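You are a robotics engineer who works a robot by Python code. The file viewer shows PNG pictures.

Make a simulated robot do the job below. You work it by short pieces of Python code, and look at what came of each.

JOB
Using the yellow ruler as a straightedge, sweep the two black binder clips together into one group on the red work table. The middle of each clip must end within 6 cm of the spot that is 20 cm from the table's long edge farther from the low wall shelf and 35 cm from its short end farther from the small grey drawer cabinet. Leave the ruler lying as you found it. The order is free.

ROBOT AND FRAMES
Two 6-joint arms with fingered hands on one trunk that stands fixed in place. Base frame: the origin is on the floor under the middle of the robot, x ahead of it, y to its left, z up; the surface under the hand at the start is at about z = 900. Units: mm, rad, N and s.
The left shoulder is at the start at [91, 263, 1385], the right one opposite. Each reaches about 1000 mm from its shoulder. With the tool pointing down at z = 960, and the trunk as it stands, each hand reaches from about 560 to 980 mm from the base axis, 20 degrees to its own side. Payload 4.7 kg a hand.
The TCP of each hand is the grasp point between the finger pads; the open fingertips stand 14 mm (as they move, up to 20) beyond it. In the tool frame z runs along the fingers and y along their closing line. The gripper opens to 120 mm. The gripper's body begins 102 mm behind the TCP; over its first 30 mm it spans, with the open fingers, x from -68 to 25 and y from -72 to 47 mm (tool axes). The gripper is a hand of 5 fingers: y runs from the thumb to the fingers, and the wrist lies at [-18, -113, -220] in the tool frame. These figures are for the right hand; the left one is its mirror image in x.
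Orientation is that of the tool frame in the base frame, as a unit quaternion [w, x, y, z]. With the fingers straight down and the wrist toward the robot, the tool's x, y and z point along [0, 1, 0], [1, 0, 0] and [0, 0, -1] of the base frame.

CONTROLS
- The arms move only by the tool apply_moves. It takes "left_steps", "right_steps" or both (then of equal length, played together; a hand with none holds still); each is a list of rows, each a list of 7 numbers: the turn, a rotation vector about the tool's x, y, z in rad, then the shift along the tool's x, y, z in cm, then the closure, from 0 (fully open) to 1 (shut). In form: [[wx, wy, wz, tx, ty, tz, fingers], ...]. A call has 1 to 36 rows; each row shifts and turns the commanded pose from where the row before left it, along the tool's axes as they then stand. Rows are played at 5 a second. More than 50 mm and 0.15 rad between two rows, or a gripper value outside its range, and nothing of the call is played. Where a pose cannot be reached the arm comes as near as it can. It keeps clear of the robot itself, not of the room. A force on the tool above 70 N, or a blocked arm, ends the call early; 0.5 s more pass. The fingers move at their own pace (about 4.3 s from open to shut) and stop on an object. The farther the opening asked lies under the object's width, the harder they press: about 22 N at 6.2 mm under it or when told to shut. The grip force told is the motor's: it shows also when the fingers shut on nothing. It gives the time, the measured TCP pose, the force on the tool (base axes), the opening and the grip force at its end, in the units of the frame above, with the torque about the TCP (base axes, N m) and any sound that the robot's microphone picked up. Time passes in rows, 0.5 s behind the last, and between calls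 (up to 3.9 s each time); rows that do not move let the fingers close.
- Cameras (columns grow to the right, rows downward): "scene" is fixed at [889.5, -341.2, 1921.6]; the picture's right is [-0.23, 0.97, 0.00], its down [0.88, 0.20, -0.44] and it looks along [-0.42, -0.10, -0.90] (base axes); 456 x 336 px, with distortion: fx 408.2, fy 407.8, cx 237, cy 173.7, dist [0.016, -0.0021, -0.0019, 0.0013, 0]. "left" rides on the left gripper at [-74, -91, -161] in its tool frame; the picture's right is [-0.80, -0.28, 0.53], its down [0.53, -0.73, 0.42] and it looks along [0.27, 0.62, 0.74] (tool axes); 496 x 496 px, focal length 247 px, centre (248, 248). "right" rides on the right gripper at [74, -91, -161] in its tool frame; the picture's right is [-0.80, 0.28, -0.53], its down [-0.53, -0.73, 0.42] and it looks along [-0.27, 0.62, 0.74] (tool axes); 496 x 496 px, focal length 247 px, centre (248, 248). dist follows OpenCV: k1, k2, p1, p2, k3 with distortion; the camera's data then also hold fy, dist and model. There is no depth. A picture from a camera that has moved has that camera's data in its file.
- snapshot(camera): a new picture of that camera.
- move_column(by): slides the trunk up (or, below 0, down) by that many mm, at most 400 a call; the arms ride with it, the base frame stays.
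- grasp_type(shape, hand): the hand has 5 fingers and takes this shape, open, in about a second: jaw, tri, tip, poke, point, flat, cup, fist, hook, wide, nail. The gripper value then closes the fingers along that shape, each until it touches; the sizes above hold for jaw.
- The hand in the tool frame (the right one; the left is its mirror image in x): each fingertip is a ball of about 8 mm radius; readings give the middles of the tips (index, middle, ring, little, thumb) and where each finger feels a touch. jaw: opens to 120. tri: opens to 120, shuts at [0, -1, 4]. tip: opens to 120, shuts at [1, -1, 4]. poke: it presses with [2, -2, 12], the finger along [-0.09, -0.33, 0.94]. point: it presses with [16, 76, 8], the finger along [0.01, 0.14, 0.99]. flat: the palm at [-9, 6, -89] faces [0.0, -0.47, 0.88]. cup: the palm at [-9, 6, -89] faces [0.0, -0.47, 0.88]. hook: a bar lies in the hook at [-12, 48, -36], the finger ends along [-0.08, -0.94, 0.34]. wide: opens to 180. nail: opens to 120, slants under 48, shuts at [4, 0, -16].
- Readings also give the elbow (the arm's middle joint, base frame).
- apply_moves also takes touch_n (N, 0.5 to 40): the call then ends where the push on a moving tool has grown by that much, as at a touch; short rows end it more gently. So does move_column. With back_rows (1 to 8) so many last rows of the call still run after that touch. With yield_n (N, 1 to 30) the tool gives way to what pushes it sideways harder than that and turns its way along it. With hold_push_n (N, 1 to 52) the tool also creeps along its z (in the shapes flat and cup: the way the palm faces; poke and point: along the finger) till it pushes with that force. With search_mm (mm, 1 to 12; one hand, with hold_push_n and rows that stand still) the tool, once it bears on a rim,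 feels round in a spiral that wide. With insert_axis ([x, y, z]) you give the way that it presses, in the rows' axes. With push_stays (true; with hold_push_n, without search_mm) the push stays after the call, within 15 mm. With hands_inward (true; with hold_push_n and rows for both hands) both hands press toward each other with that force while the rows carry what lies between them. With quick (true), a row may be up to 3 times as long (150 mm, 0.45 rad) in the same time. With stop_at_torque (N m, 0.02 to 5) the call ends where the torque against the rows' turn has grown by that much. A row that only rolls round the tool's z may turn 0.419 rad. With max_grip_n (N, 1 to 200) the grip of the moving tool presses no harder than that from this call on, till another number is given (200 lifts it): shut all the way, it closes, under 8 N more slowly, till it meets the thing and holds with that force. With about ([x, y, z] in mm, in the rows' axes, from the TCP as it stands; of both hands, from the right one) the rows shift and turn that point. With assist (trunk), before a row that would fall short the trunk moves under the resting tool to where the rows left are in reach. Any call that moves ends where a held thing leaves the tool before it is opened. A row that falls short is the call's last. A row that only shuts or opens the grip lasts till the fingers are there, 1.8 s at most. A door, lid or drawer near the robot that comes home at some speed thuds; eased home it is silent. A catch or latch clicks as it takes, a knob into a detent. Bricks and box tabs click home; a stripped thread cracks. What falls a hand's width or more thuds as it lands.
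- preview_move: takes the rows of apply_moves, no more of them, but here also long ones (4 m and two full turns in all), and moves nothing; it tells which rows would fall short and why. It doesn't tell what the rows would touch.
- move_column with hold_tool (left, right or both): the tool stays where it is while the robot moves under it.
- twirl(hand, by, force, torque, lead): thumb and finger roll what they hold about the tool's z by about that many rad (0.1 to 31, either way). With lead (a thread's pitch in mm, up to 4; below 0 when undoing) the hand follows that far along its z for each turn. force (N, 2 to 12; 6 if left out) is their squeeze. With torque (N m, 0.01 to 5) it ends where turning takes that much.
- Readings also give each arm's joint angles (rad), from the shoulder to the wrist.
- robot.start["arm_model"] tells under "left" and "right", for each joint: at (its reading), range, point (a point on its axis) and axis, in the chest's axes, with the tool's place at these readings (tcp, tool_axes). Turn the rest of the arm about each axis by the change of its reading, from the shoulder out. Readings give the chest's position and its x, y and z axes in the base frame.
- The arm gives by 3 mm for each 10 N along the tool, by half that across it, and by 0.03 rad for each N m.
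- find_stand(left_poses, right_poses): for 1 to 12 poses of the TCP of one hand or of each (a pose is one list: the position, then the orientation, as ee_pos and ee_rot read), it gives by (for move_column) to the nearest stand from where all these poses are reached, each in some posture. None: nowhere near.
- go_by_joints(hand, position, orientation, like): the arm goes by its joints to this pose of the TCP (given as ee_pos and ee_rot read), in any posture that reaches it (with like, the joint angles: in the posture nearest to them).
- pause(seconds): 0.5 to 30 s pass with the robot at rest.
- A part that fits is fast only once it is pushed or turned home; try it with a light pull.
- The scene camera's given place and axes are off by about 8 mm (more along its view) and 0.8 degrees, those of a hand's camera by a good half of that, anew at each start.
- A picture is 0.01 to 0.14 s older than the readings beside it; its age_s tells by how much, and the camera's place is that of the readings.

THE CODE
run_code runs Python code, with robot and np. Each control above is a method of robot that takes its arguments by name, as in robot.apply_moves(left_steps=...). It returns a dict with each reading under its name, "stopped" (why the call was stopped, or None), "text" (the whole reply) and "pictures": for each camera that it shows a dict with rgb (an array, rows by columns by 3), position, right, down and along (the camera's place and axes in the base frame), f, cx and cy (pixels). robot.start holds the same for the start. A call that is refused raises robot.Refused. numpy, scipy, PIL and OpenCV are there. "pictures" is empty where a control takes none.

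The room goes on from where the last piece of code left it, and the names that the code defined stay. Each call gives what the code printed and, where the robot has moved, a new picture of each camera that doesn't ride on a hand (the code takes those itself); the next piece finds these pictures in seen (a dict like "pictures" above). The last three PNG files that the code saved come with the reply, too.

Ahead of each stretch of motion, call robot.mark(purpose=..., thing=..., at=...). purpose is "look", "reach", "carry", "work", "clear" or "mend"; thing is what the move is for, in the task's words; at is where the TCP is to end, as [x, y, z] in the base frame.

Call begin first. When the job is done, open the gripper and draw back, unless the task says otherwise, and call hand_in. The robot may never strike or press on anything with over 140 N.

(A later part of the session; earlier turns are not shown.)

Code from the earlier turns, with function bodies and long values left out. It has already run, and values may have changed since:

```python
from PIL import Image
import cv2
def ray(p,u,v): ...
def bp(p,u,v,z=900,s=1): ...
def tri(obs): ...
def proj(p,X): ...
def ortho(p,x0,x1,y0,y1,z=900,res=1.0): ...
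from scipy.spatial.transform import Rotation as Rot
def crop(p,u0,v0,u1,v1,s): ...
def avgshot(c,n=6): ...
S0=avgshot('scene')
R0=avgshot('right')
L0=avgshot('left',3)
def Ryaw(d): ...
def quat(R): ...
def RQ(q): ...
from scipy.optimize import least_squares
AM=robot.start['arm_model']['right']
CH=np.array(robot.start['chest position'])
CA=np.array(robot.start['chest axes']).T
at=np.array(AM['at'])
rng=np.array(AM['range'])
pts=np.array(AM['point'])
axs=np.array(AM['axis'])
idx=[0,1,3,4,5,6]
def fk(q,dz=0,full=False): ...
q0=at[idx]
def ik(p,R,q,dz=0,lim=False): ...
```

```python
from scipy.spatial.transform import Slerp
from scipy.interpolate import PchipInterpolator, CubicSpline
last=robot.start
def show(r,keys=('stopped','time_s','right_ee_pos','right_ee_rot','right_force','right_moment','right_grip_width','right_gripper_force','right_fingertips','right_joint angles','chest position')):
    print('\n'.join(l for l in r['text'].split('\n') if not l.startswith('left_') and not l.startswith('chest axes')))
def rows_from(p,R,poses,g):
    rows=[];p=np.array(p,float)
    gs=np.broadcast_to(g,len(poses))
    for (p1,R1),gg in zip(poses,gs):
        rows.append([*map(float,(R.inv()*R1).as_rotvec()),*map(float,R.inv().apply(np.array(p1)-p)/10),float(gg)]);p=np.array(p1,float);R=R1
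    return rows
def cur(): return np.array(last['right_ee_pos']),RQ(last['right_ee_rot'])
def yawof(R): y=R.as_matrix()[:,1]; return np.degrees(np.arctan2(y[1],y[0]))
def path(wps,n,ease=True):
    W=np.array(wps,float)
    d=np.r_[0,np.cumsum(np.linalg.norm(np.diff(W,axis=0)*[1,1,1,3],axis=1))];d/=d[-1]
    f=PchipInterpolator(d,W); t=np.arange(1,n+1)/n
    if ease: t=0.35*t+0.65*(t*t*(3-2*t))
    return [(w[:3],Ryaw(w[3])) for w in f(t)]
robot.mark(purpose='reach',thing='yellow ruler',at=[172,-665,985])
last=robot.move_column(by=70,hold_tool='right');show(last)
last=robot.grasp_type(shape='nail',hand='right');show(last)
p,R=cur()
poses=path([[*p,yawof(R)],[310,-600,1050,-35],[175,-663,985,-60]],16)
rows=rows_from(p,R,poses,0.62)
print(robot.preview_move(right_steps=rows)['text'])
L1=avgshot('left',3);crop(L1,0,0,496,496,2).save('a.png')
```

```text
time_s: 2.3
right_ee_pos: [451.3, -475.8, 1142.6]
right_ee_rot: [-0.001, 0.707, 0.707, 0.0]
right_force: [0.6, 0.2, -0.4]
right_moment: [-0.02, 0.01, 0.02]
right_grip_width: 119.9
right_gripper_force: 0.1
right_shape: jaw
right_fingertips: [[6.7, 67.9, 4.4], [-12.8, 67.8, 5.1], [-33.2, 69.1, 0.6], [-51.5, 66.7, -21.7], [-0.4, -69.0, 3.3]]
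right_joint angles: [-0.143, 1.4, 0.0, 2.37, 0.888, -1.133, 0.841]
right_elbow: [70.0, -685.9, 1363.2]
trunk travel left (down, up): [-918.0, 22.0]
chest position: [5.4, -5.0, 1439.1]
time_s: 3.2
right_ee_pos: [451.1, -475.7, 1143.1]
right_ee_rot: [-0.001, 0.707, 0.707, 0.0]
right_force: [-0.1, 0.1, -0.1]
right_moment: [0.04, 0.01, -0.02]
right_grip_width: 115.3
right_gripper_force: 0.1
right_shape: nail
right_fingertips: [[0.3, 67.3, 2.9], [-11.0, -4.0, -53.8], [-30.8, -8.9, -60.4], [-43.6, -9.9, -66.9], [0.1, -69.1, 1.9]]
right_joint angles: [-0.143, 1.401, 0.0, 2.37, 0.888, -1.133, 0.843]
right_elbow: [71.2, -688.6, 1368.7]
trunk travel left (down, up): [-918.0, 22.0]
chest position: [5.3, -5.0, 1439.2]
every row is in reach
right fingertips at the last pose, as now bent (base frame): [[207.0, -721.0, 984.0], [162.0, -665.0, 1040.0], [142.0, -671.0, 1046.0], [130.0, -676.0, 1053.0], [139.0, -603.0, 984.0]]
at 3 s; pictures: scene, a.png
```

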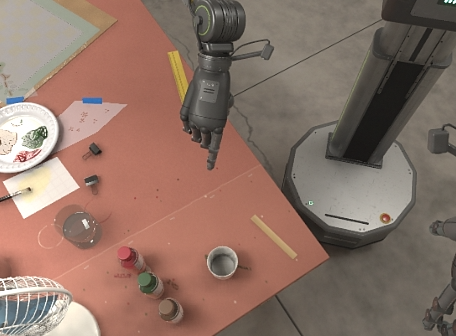

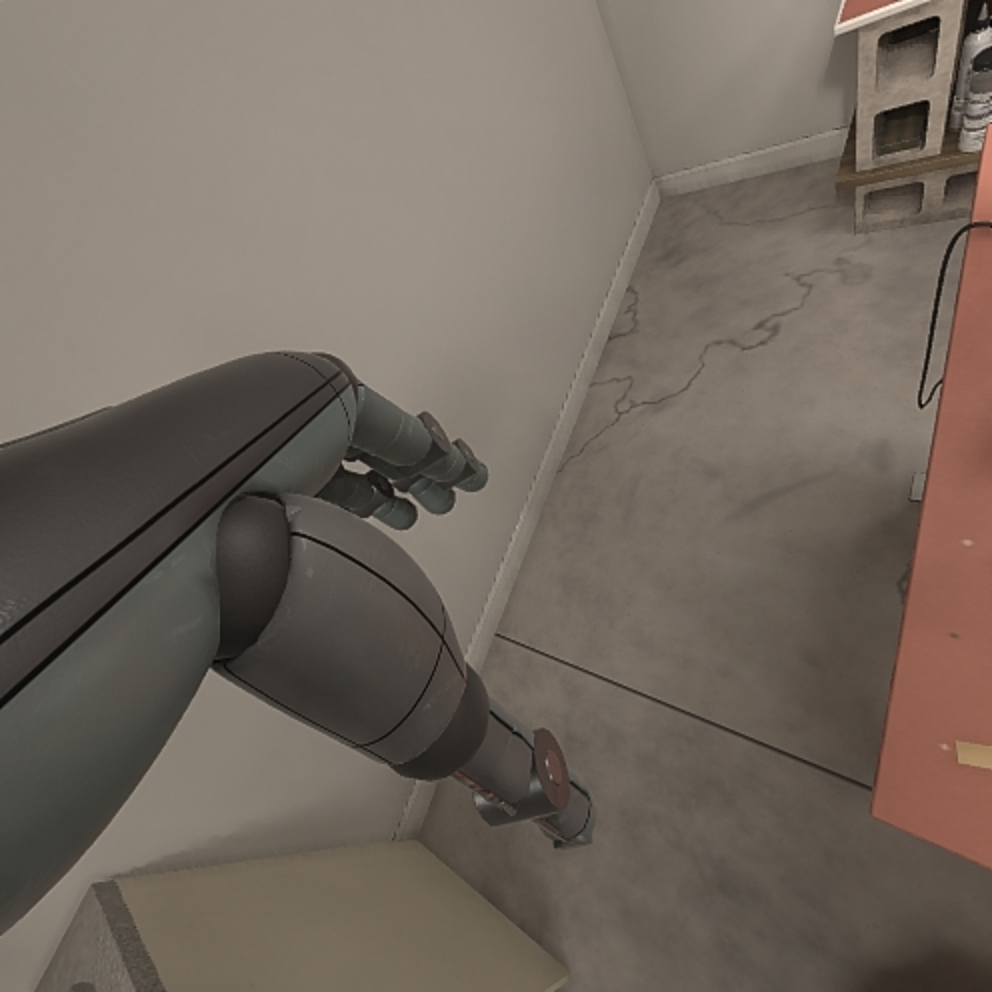

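```python
S1=avgshot('scene');R1=avgshot('right');R1['st']=last
last=robot.apply_moves(right_steps=rows[:9]);show(last)
R2=robot.snapshot(camera='right')['pictures']['right'];R2['st']=last
S2=robot.snapshot(camera='scene')['pictures']['scene']
if not last['stopped']:
    last=robot.apply_moves(right_steps=rows[9:]);show(last)
S3=avgshot('scene');R3=avgshot('right');R3['st']=last
crop(R2,0,0,496,496,2).save('a.png');crop(R3,0,0,496,496,2).save('b.png');crop(S3,0,0,456,336,3).save('c.png')
```

```text
time_s: 5.7
right_ee_pos: [305.0, -604.3, 1046.0]
right_ee_rot: [0.001, 0.89, 0.456, 0.002]
right_force: [-0.5, 0.1, -0.1]
right_moment: [0.01, 0.01, 0.03]
right_grip_width: 45.5
right_gripper_force: 0.1
right_shape: nail
right_fingertips: [[1.8, 30.7, -15.3], [-11.2, -5.0, -55.8], [-28.7, -8.9, -65.4], [-43.0, -9.3, -73.3], [1.9, -32.5, -16.2]]
right_joint angles: [-0.873, 1.637, 0.0, 2.34, 0.187, -0.923, 1.88]
right_elbow: [-0.1, -688.1, 1490.4]
right joints allow a turn about the tool's z of: [0.873, -0.175]
trunk travel left (down, up): [-918.0, 22.0]
chest position: [5.0, -4.5, 1441.0]
time_s: 8.2
right_ee_pos: [173.9, -662.9, 987.5]
right_ee_rot: [-0.001, 0.966, 0.26, 0.0]
right_force: [0.7, 0.5, 0.8]
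right_moment: [0.05, 0.0, 0.01]
right_grip_width: 45.6
right_gripper_force: 0.1
right_shape: nail
right_fingertips: [[1.8, 30.7, -15.3], [-11.2, -5.0, -55.8], [-28.8, -9.3, -65.1], [-43.0, -9.3, -73.3], [0.8, -32.3, -15.8]]
right_joint angles: [-1.073, 1.405, 0.0, 2.246, 0.042, -0.993, 2.105]
right_elbow: [-100.3, -661.7, 1453.3]
right joints allow a turn about the tool's z of: [1.571, -0.175]
trunk travel left (down, up): [-918.0, 22.0]
chest position: [4.5, -4.3, 1441.0]
at 8 s; pictures: scene, a.png, b.png, c.png
```

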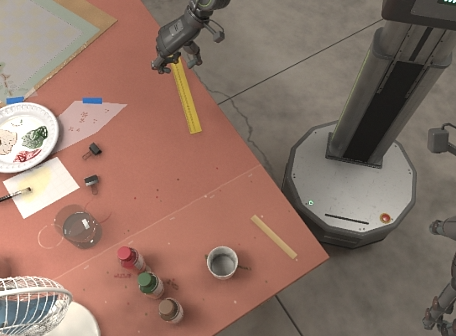

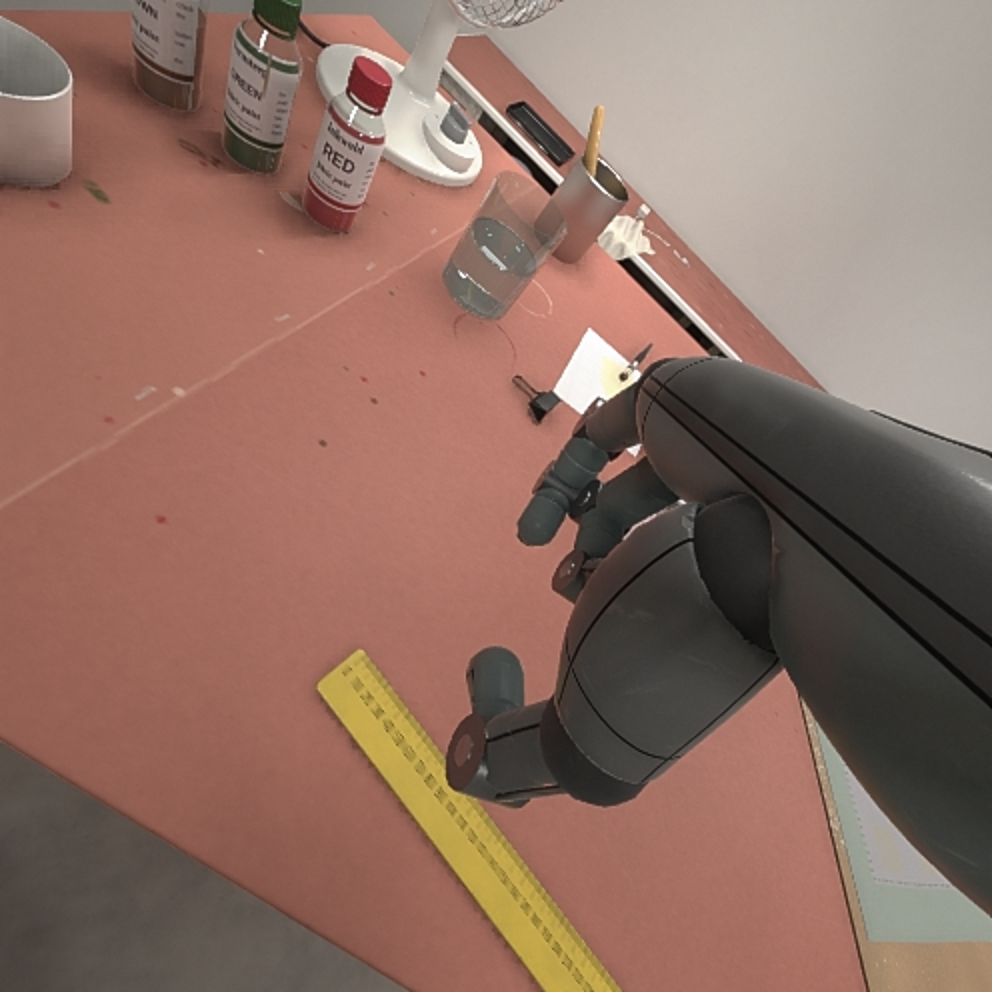

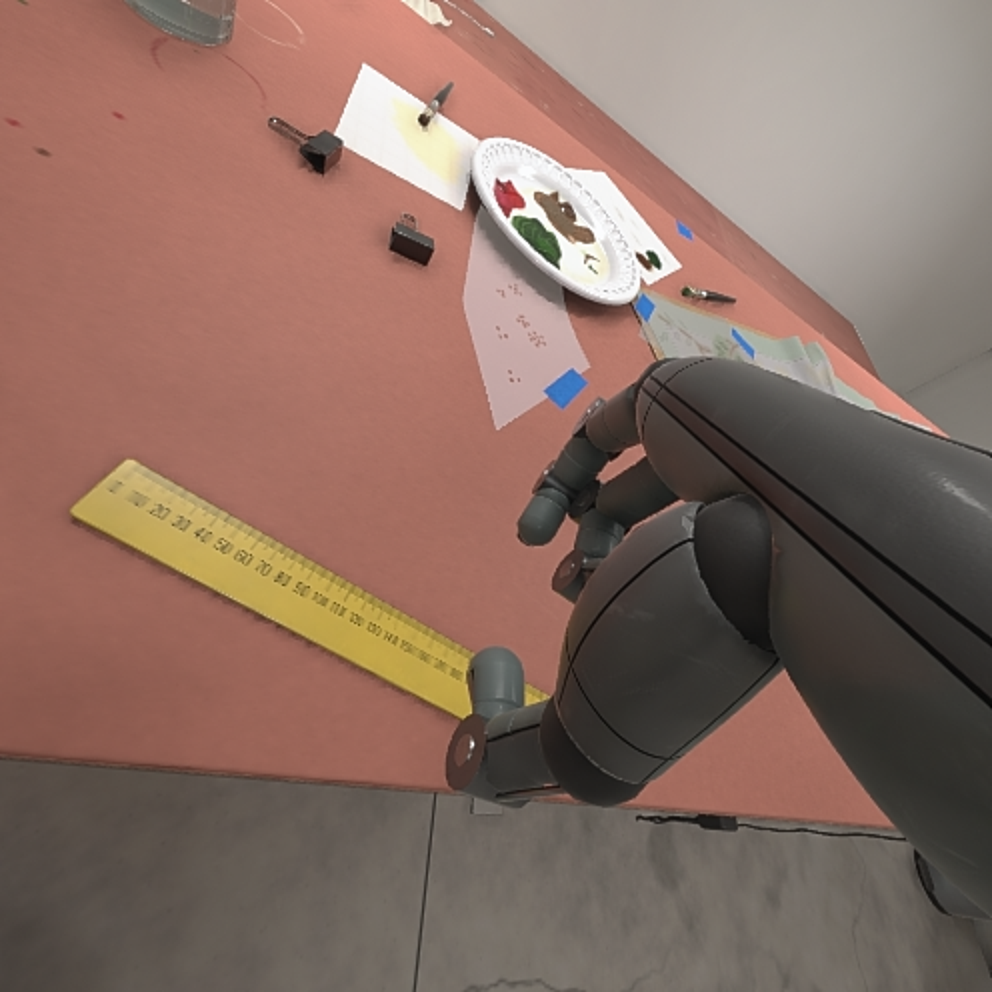

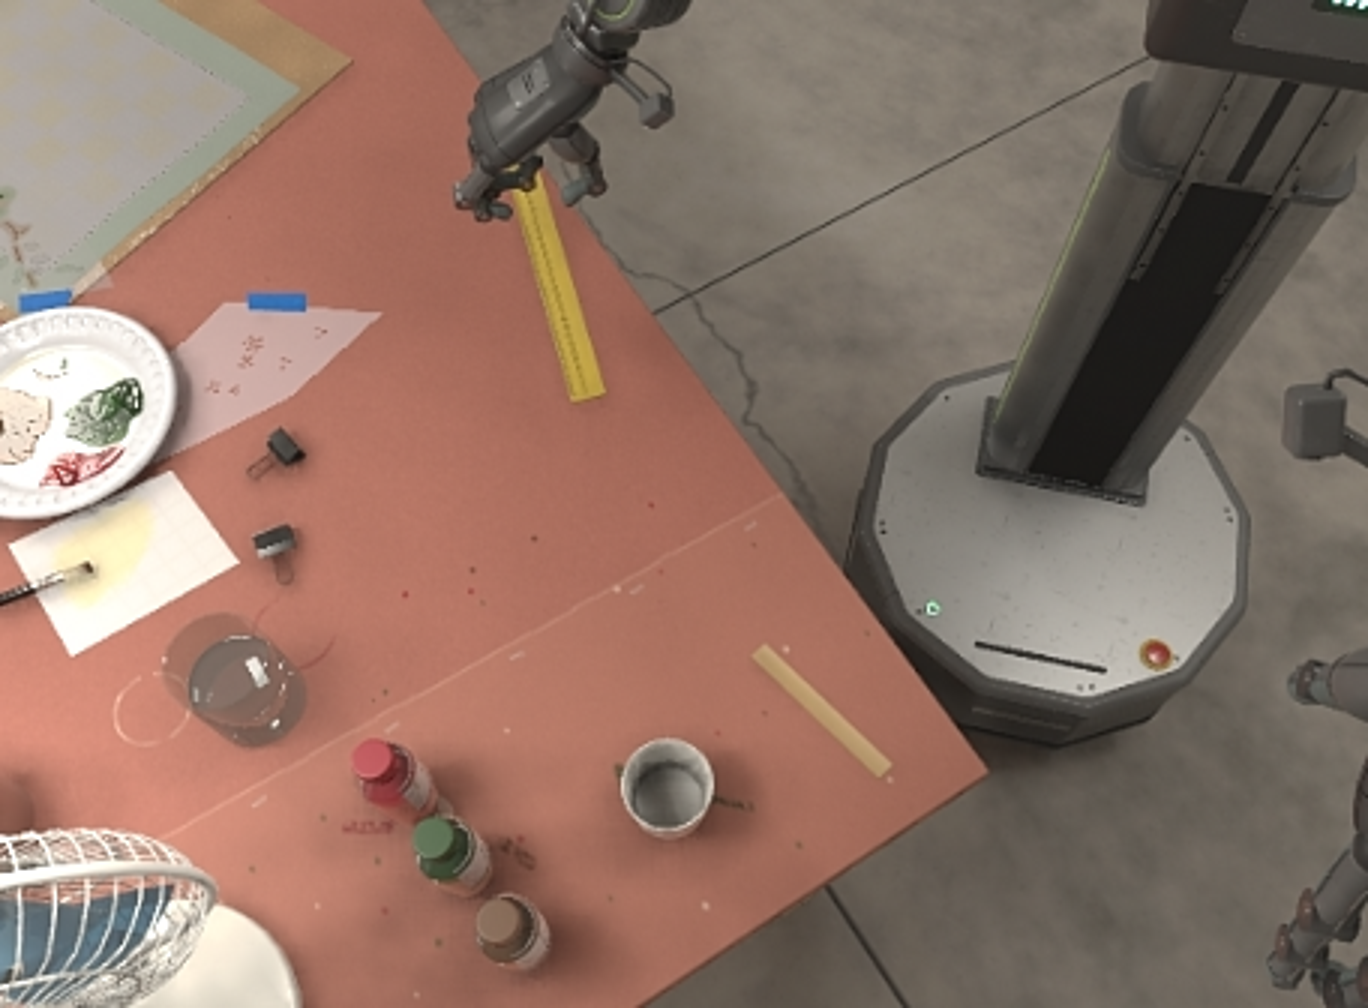

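```python
R0['st']=robot.start
cams={'S':(S3,3,'s'),'R0':(R0,2,'r'),'R2':(R2,2,'r'),'R3':(R3,2,'r'),'L0':(L0,2,'l'),'L1':(L1,2,'l')}
OBS={'A':dict(S=(988,771),R0=(47,342),L0=(876,820),L1=(872,815)),
'b':dict(S=(617,589),R0=(390,655),R2=(179,392)),
'c':dict(S=(651,505),R0=(327,764),R2=(161,519)),
'd':dict(S=(534,538),R2=(322,442)),
'e':dict(S=(472,570),R2=(374,400),R3=(42,152)),
'f':dict(S=(471,591),R2=(364,379),R3=(13,122)),
'g':dict(S=(405,594),R2=(423,373),R3=(118,115)),
'H':dict(S=(240,562),R0=(681,751)),
'I':dict(S=(74,657),R0=(745,689),R2=(589,328),R3=(363,63)),
'J':dict(S=(172,470),R0=(745,863),R3=(462,210)),
'K':dict(S=(383,312),R3=(497,430)),
'l':dict(S=(786,649),R0=(224,537)),
'M':dict(S=(890,779),R0=(171,383),L0=(959,743),L1=(945,747)),
'n':dict(S=(706,906),R0=(374,380),L0=(982,512),L1=(967,542)),
'o':dict(S=(507,730),R0=(495,549),R2=(261,251)),
'T':dict(S=(277,302),R3=(566,388))}
def refine(p,u,v,w=4):
    U,V=int(round(u)),int(round(v)); a=p['rgb'][V-w:V+w+1,U-w:U+w+1].astype(float)
    d=np.linalg.norm(a-np.median(a.reshape(-1,3),0),axis=2); d=np.clip(d-0.45*d.max(),0,None)
    yy,xx=np.mgrid[-w:w+1,-w:w+1]; return U+(d*xx).sum()/d.sum(),V+(d*yy).sum()/d.sum()
def build():
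    O=[]
    for i,(k,o) in enumerate(OBS.items()):
        for c,(u,v) in o.items():
            p,s,_=cams[c];u,v=(u+.5)/s-.5,(v+.5)/s-.5
            if k.islower():
                u2,v2=refine(p,u,v,3 if c=='S' else 4)
                if np.hypot(u2-u,v2-v)<1:u,v=u2,v2
            O.append((i,c,u,v))
    return O
def corr(p,x):
    M=np.stack([p['right'],p['down'],p['along']],1); q=dict(p)
    q['position']=p['position']+M@x[:3]; M2=M@cv2.Rodrigues(np.array(x[3:6]))[0]
    q['right'],q['down'],q['along']=M2.T; return q
tipobs=[(R3,0,(535,528)),(R3,4,(495,672))]
def tipw(st,i): return np.array(st['right_ee_pos'])+RQ(st['right_ee_rot']).apply(st['right_fingertips'][i])
def solve(zprior=(900,10)):
    O=build()
    X0=np.array([bp(S3,*o['S'],900,3)[:2] for o in OBS.values()])
    def f(x):
        C={'s':x[:6],'r':x[6:12],'l':x[12:18]};z=x[18];X=x[19:].reshape(-1,2)
        cc={k:corr(p,C[t]) for k,(p,s,t) in cams.items()};r=[]
        for i,c,u,v in O: r+=list((proj(cc[c],[*X[i],z])[0]-[u,v])/(0.3 if c=='S' else 0.6))
        for p,i,uv in tipobs: r+=list((proj(corr(p,C['r']),tipw(p['st'],i))[0]-(np.array(uv)+.5)/2+.5)/1.5)
        r+=list(x[:3]/7)+list(x[3:6]/0.01)+list(x[6:9]/3.5)+list(x[9:12]/.006)+list(x[12:15]/3.5)+list(x[15:18]/.006)+[(z-zprior[0])/zprior[1]]
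        return np.array(r)
    s=least_squares(f,np.r_[np.zeros(18),900,X0.ravel()],x_scale='jac',loss='soft_l1');return s
s=solve();x=s.x;CS,CR,ZT=x[:6],x[6:12],x[18]
print(x[:19],np.sqrt(np.mean(s.fun**2)),np.abs(s.fun).max());print(dict(zip(OBS,x[19:].reshape(-1,2).round(1).tolist())))
print(s.fun[-23:-19])
for z in [ZT+3]:
  print(bp(corr(S3,CS),571,401,z,3),bp(corr(R2,CR),361,649,z,2),bp(corr(R3,CR),130,459,z,2))
  print(bp(corr(S3,CS),605,395,z,3),bp(corr(R2,CR),316,686,z,2),bp(corr(R3,CR),70,511,z,2))
  print(bp(corr(S0,CS),503,157,z,3),bp(corr(S0,CS),533,152,z,3))
a=[ortho(corr(p,c),0,340,-800,-540,ZT+3,0.5) for p,c in [(S1,CS),(R2,CR),(R3,CR)]]
Image.fromarray(np.hstack(a)).save('a.png')
crop(R3,20,215,150,310,8).save('b.png')
crop(R3,210,220,330,410,6).save('c.png')
```

```text
[  4.231  -9.491  14.15   -0.01    0.009   0.001   0.207  -2.279  -2.011
   0.002  -0.      0.002   0.506   3.033   1.158  -0.002   0.004  -0.
 905.936] 0.6688899878539528 2.021487015867106
{'A': [581.5, -164.4], 'b': [492.6, -506.2], 'c': [405.5, -496.5], 'd': [461.7, -591.6], 'e': [504.4, -635.6], 'f': [524.5, -630.4], 'g': [540.2, -685.9], 'H': [543.9, -839.1], 'I': [658.2, -944.0], 'J': [471.4, -935.1], 'K': [261.6, -804.4], 'l': [515.9, -349.1], 'M': [606.2, -242.2], 'n': [739.0, -368.7], 'o': [637.6, -563.3], 'T': [273.1, -909.5]}
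[-0.065 -0.286  0.006  0.515]
[ 317.748 -596.415  908.936] [ 316.109 -596.542  908.936] [ 317.005 -594.724  908.936]
[ 304.016 -566.717  908.936] [ 300.517 -568.275  908.936] [ 302.016 -566.775  908.936]
[  48.025 -745.771  908.936] [  34.299 -717.081  908.936]
at 8 s; pictures: a.png, b.png, c.png
```

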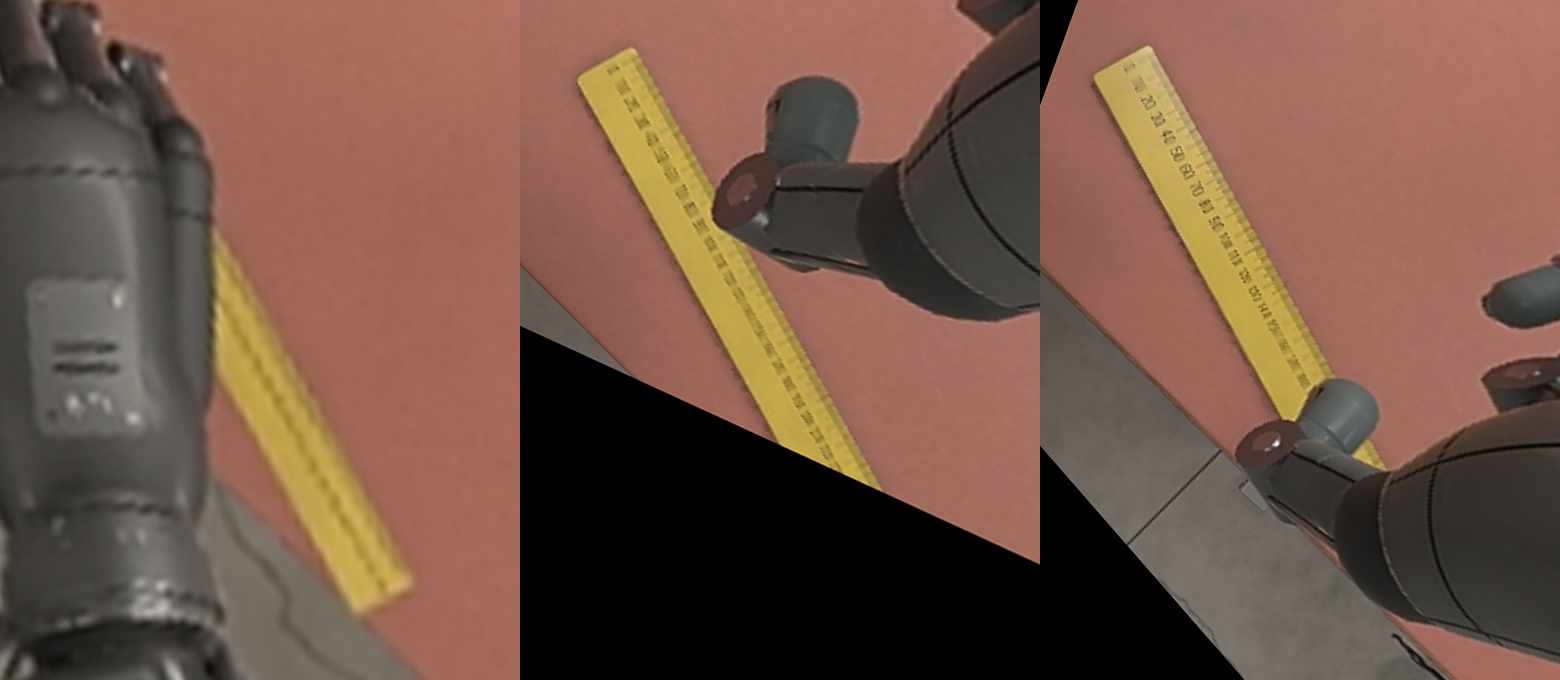

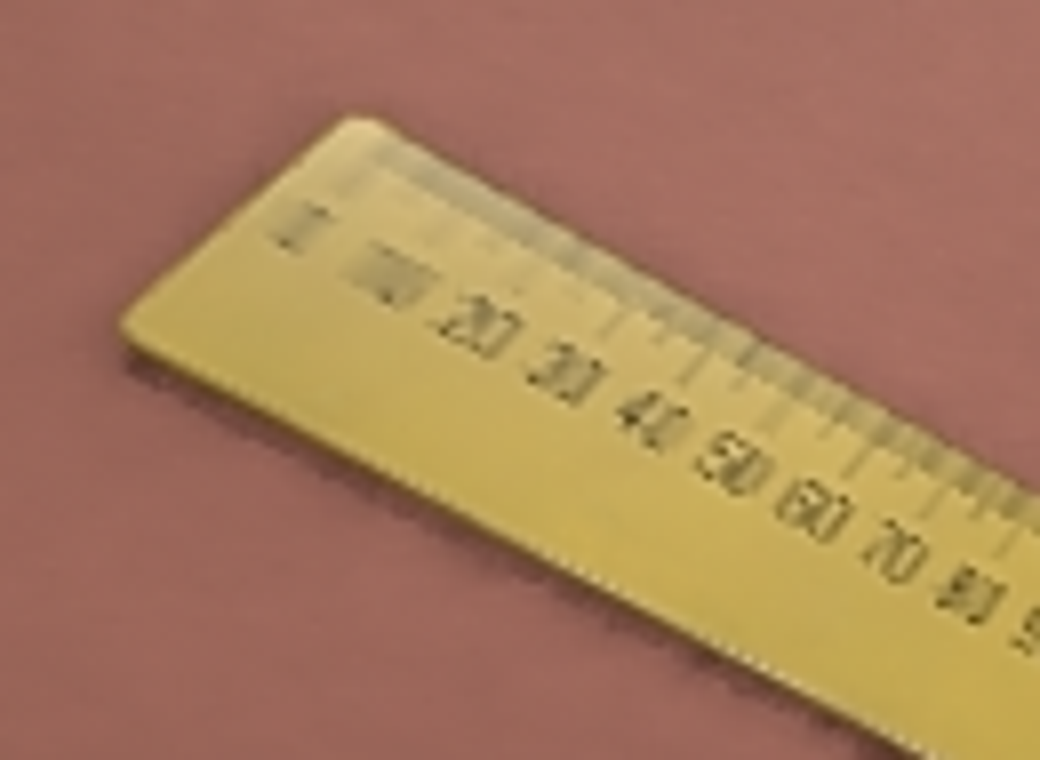

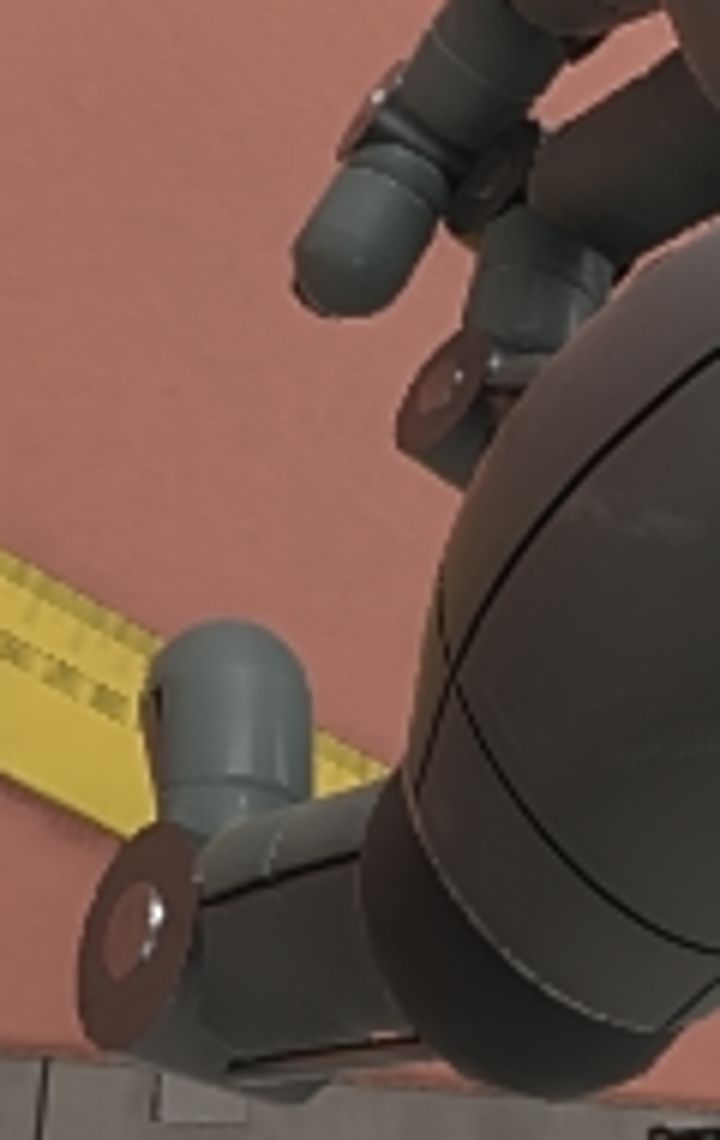

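```python
def ruler_edges(p,c,ang,z,ss):
    u=np.array([np.cos(np.radians(ang)),np.sin(np.radians(ang))]);n=np.array([u[1],-u[0]]);out=[]
    ts=np.arange(-30,30,.25)
    for s_ in ss:
        X=np.c_[np.array(c)+s_*u+ts[:,None]*n,np.full(len(ts),z)]
        uv=proj(p,X).astype(np.float32);col=cv2.remap(p['rgb'],uv[None,:,0],uv[None,:,1],cv2.INTER_LINEAR)[0].astype(float)
        m=(col[:,1]-col[:,2])/(col[:,1]+1)>0.3
        if m.any(): out.append((s_,ts[m].min(),ts[m].max(),(ts[m].min()+ts[m].max())/2))
    return np.array(out)
RC=np.array([175.3,-656.2])
print(ruler_edges(corr(R3,CR),RC,29.3,ZT+2,range(-20,120,20)))
print(ruler_edges(corr(R2,CR),RC,29.3,ZT+2,range(-60,140,30)))
Rg=Ryaw(-60.7)
pg=np.r_[RC,0]-Rg.apply([1.5,-0.8,0])
robot.mark(purpose='reach',thing='yellow ruler',at=[pg[0],pg[1],899])
p,R=cur()
rows=rows_from(p,R,path([[*p,yawof(R)],[pg[0],pg[1],940,-60.7],[pg[0],pg[1],910,-60.7]],6),0.635)
last=robot.apply_moves(right_steps=rows);show(last)
R4=avgshot('right');R4['st']=last
print(ruler_edges(corr(R4,CR),RC,29.3,ZT+2,range(0,120,20)))
print(tipw(last,0),tipw(last,4),(tipw(last,0)+tipw(last,4))/2)
crop(R4,0,0,496,496,2).save('a.png');crop(R4,180,220,330,410,6).save('b.png')
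```

```text
[[-20.    -18.75   16.5    -1.125]
 [  0.    -18.5    16.75   -0.875]
 [ 20.    -18.5    16.5    -1.   ]
 [ 40.    -18.25   16.75   -0.75 ]
 [ 60.    -18.25   16.75   -0.75 ]
 [ 80.    -18.     16.75   -0.625]
 [100.    -18.     16.25   -0.875]]
[[-60.    -14.75   17.75    1.5  ]
 [-30.    -17.     18.25    0.625]
 [  0.    -17.25   17.75    0.25 ]
 [ 30.    -17.     18.25    0.625]
 [ 60.    -17.     12.5    -2.25 ]
 [ 90.    -17.     18.25    0.625]
 [120.    -16.75   18.25    0.75 ]]
time_s: 9.9
right_ee_pos: [174.6, -656.4, 909.6]
right_ee_rot: [0.001, 0.968, 0.251, -0.001]
right_force: [-0.8, 0.3, 0.4]
right_moment: [0.03, -0.02, -0.03]
right_grip_width: 42.9
right_gripper_force: 0.1
right_shape: nail
right_fingertips: [[2.0, 30.9, -14.7], [-11.2, -5.0, -55.8], [-28.8, -9.3, -65.1], [-43.0, -9.3, -73.3], [1.3, -31.0, -16.8]]
right_joint angles: [-0.867, 1.025, 0.0, 2.107, 0.049, -1.011, 1.7]
right_elbow: [-171.6, -606.2, 1311.7]
right joints allow a turn about the tool's z of: [1.745, -0.873]
trunk travel left (down, up): [-918.0, 22.0]
chest position: [2.5, -3.1, 1440.2]
[[  0.    -18.5    16.     -1.25 ]
 [ 20.    -18.5    16.5    -1.   ]
 [ 40.    -18.5    16.5    -1.   ]
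 [ 60.    -18.25   16.5    -0.875]
 [ 80.    -18.     12.75   -2.625]
 [100.    -18.     -7.25  -12.625]]
[ 191.384 -682.399  924.339] [ 160.697 -628.633  926.352] [ 176.04  -655.516  925.346]
at 10 s; pictures: scene, a.png, b.png
```

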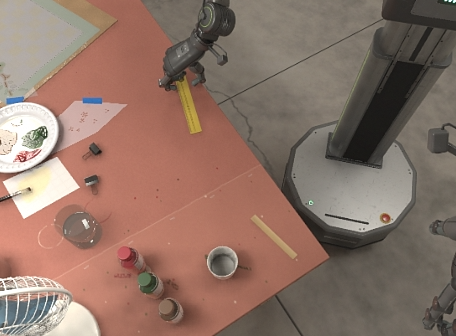

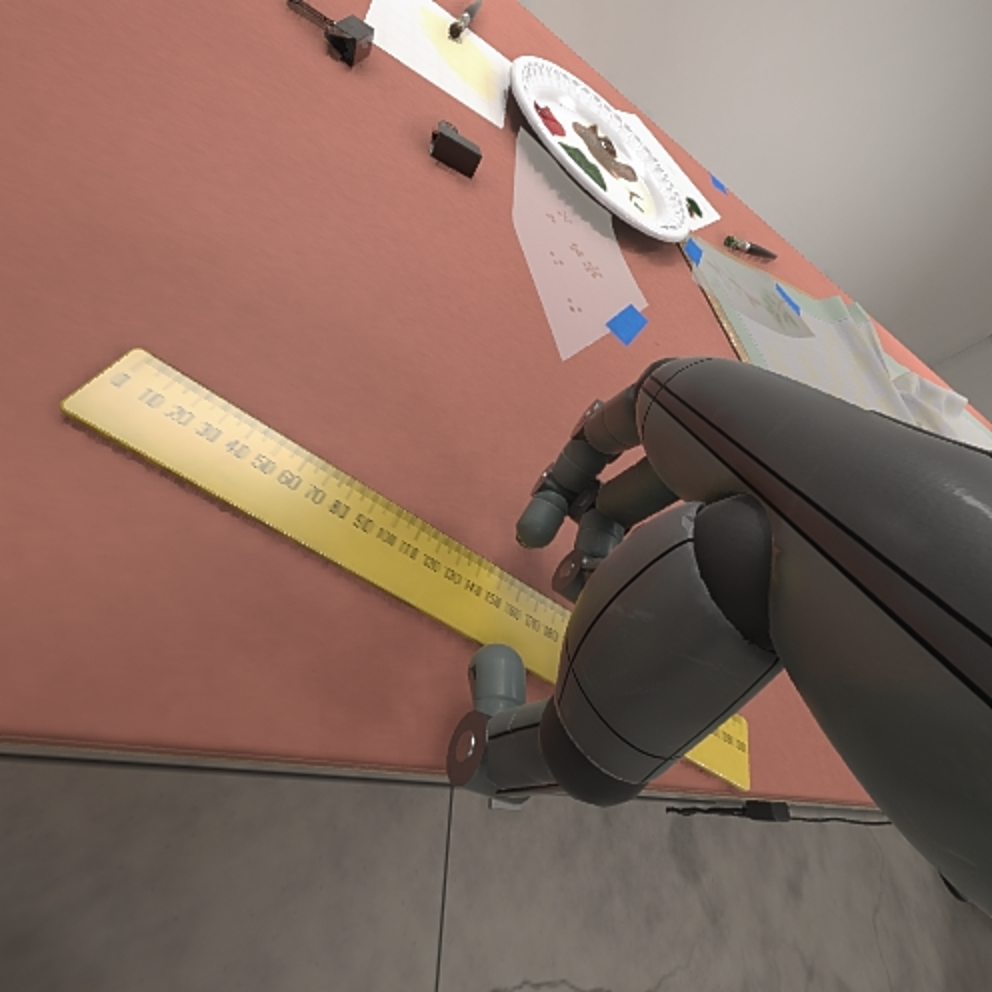

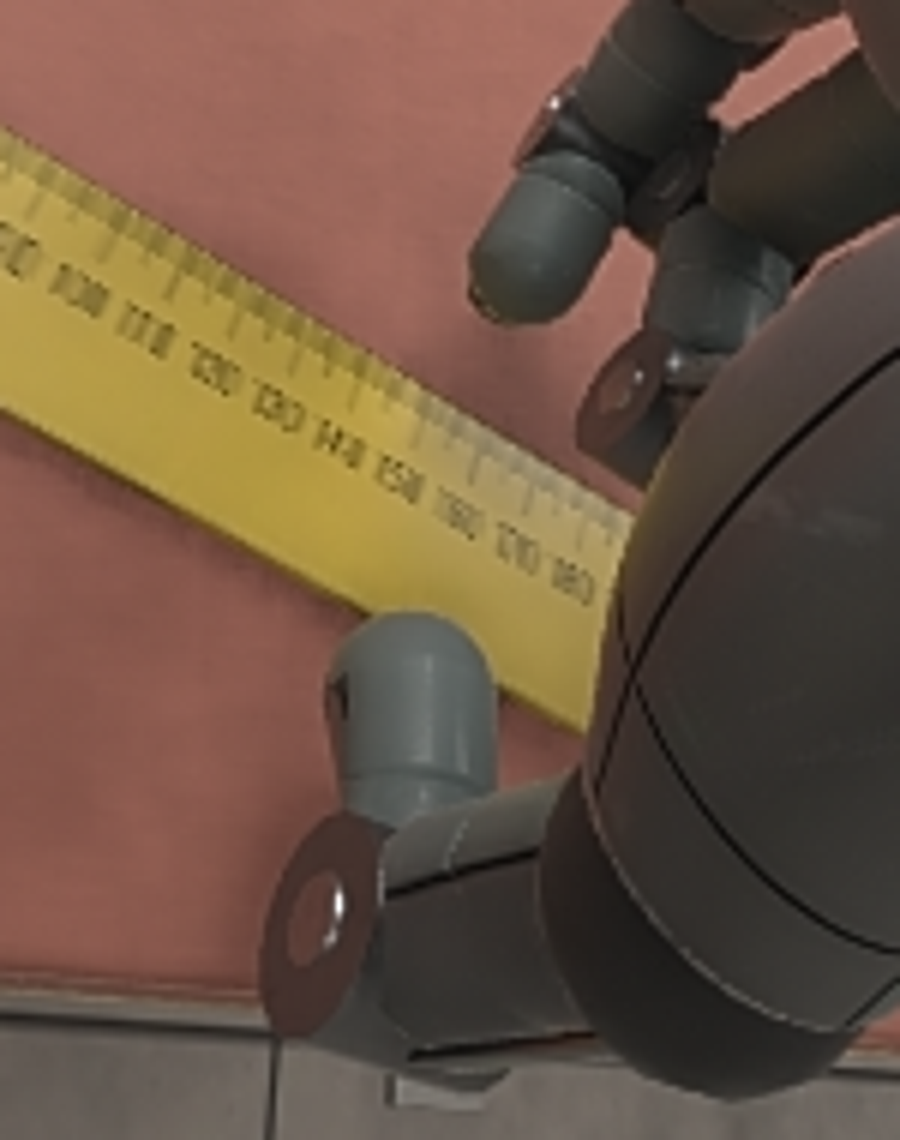

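```python
last=robot.apply_moves(right_steps=[[0,0,0,0,0,.3,.635]]*2+[[0,0,0,0,0,.12,.635]]*12,touch_n=2.5);show(last)
touch=last
print(tipw(last,0),tipw(last,4))
if last['stopped']:
    last=robot.apply_moves(right_steps=[[0,0,0,0,0,0,1]]*4,max_grip_n=5,hold_push_n=3);show(last)
    print(tipw(last,0),tipw(last,4))
R5=avgshot('right',3);R5['st']=last
crop(R5,0,0,496,496,2).save('a.png');crop(R5,180,220,330,410,6).save('b.png')
```

```text
time_s: 13.0
right_ee_pos: [174.5, -658.1, 893.5]
right_ee_rot: [0.002, 0.968, 0.25, 0.0]
right_force: [0.0, 0.0, 1.4]
right_moment: [-0.07, -0.03, -0.01]
right_grip_width: 43.1
right_gripper_force: 0.1
right_shape: nail
right_fingertips: [[2.0, 30.9, -14.7], [-11.2, -5.0, -55.8], [-28.8, -9.3, -65.1], [-43.0, -9.3, -73.3], [1.3, -31.0, -16.8]]
right_touch: [[6.5, 25.5, -6.2], -, -, -, -]
right_joint angles: [-0.841, 0.972, 0.0, 2.065, 0.035, -0.991, 1.653]
right_elbow: [-174.8, -593.4, 1290.6]
right joints allow a turn about the tool's z of: [1.745, -0.698]
trunk travel left (down, up): [-918.0, 22.0]
chest position: [2.4, -2.7, 1440.1]
stopped in row 13 (right hand): the force on the tool changed by as much as was asked; the commanded pose now lies on the row's line, as far along as the tool got
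[ 191.198 -684.11   908.318] [ 160.61  -630.283  910.178]
time_s: 15.1
right_ee_pos: [174.1, -658.3, 893.3]
right_ee_rot: [0.001, 0.968, 0.25, 0.0]
right_force: [0.6, 0.7, 3.5]
right_mean force: [-0.25, -0.19, 3.21]
right_moment: [-0.01, -0.05, 0.01]
right_grip_width: 27.9
right_gripper_force: 5.1
right_shape: nail
right_fingertips: [[2.5, 22.1, -14.5], [-10.7, -3.9, -68.3], [-30.1, -7.1, -76.0], [-43.8, -8.8, -82.3], [3.1, -23.2, -16.7]]
right_touch: [[-0.3, 16.3, -8.4], -, -, -, [-1.6, -18.2, -6.5]]
right_joint angles: [-0.841, 0.972, 0.0, 2.065, 0.035, -0.991, 1.653]
right_elbow: [-177.4, -589.7, 1290.0]
right joints allow a turn about the tool's z of: [1.745, -0.698]
trunk travel left (down, up): [-918.0, 22.0]
chest position: [3.5, -4.2, 1441.4]
[ 186.982 -676.397  907.842] [ 165.57  -636.468  909.953]
at 15 s; pictures: scene, a.png, b.png
```

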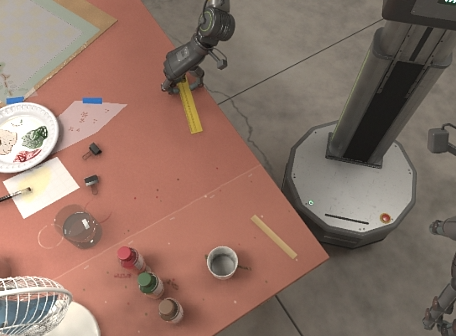

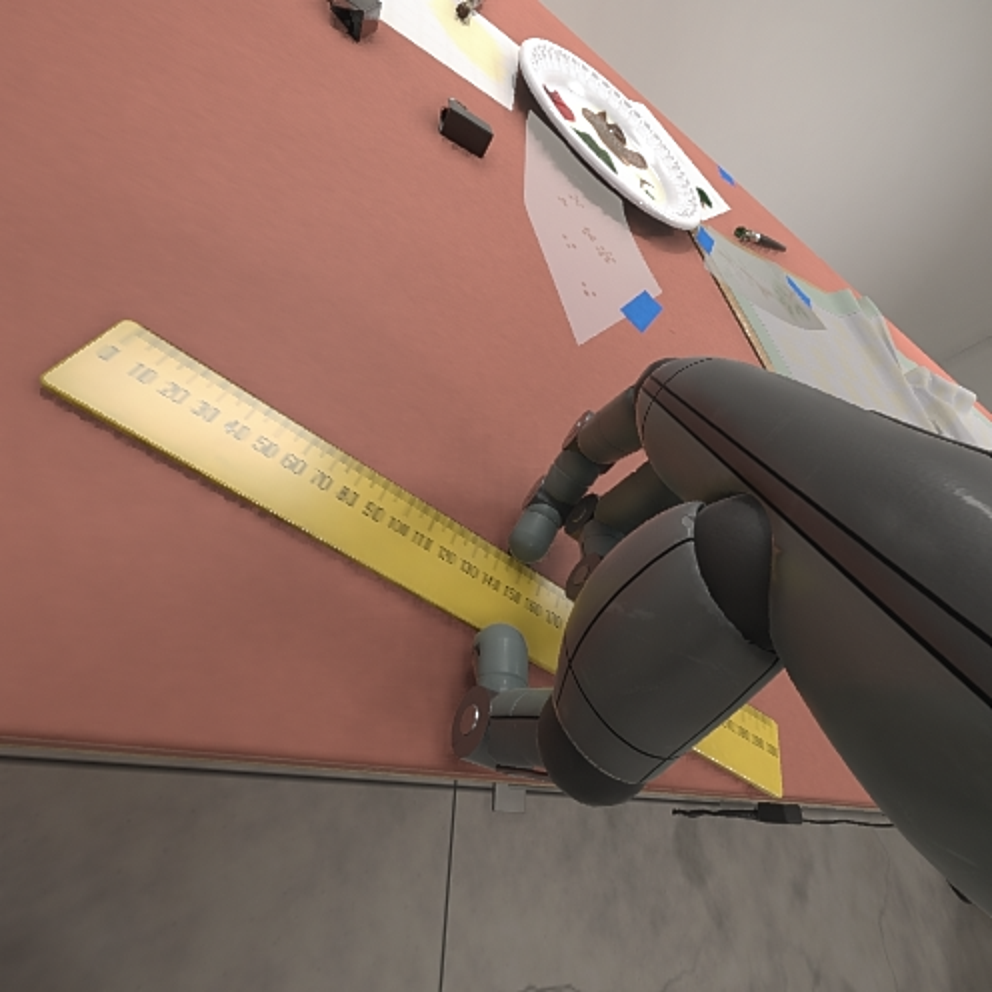

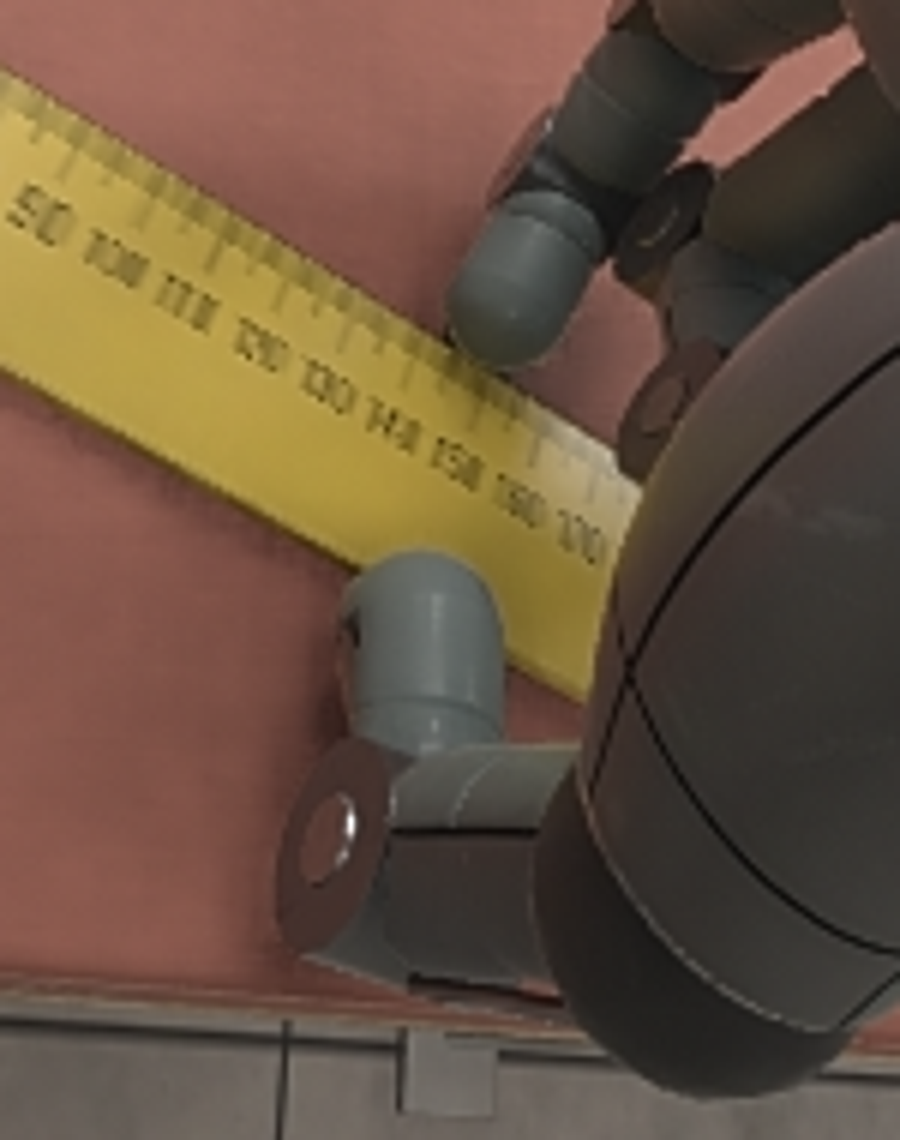

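```python
grasp=last;PG,RG=cur()
robot.mark(purpose='carry',thing='yellow ruler',at=[PG[0],PG[1],PG[2]+40])
last=robot.apply_moves(right_steps=[[0,0,0,0,0,-.8,1]]*5);show(last)
R6=avgshot('right',3);R6['st']=last
crop(R6,0,0,496,496,2).save('a.png');crop(R6,180,220,330,410,6).save('b.png')
```

```text
time_s: 16.6
right_ee_pos: [173.2, -658.1, 933.7]
right_ee_rot: [0.001, 0.968, 0.25, 0.0]
right_force: [-0.3, -0.1, -0.4]
right_moment: [-0.02, 0.03, -0.04]
right_grip_width: 27.4
right_gripper_force: 5.2
right_shape: nail
right_fingertips: [[2.9, 22.2, -14.7], [-10.7, -3.9, -68.3], [-30.5, -6.4, -76.6], [-43.8, -8.8, -82.3], [3.1, -23.2, -16.7]]
right_touch: [[-2.2, 16.9, -7.5], -, -, -, [-2.2, -17.5, -7.4]]
right_joint angles: [-0.911, 1.112, 0.0, 2.157, 0.059, -1.026, 1.787]
right_elbow: [-159.6, -619.7, 1345.8]
right joints allow a turn about the tool's z of: [1.745, -0.873]
trunk travel left (down, up): [-918.0, 22.0]
chest position: [3.7, -4.6, 1441.4]
at 17 s; pictures: scene, a.png, b.png
```

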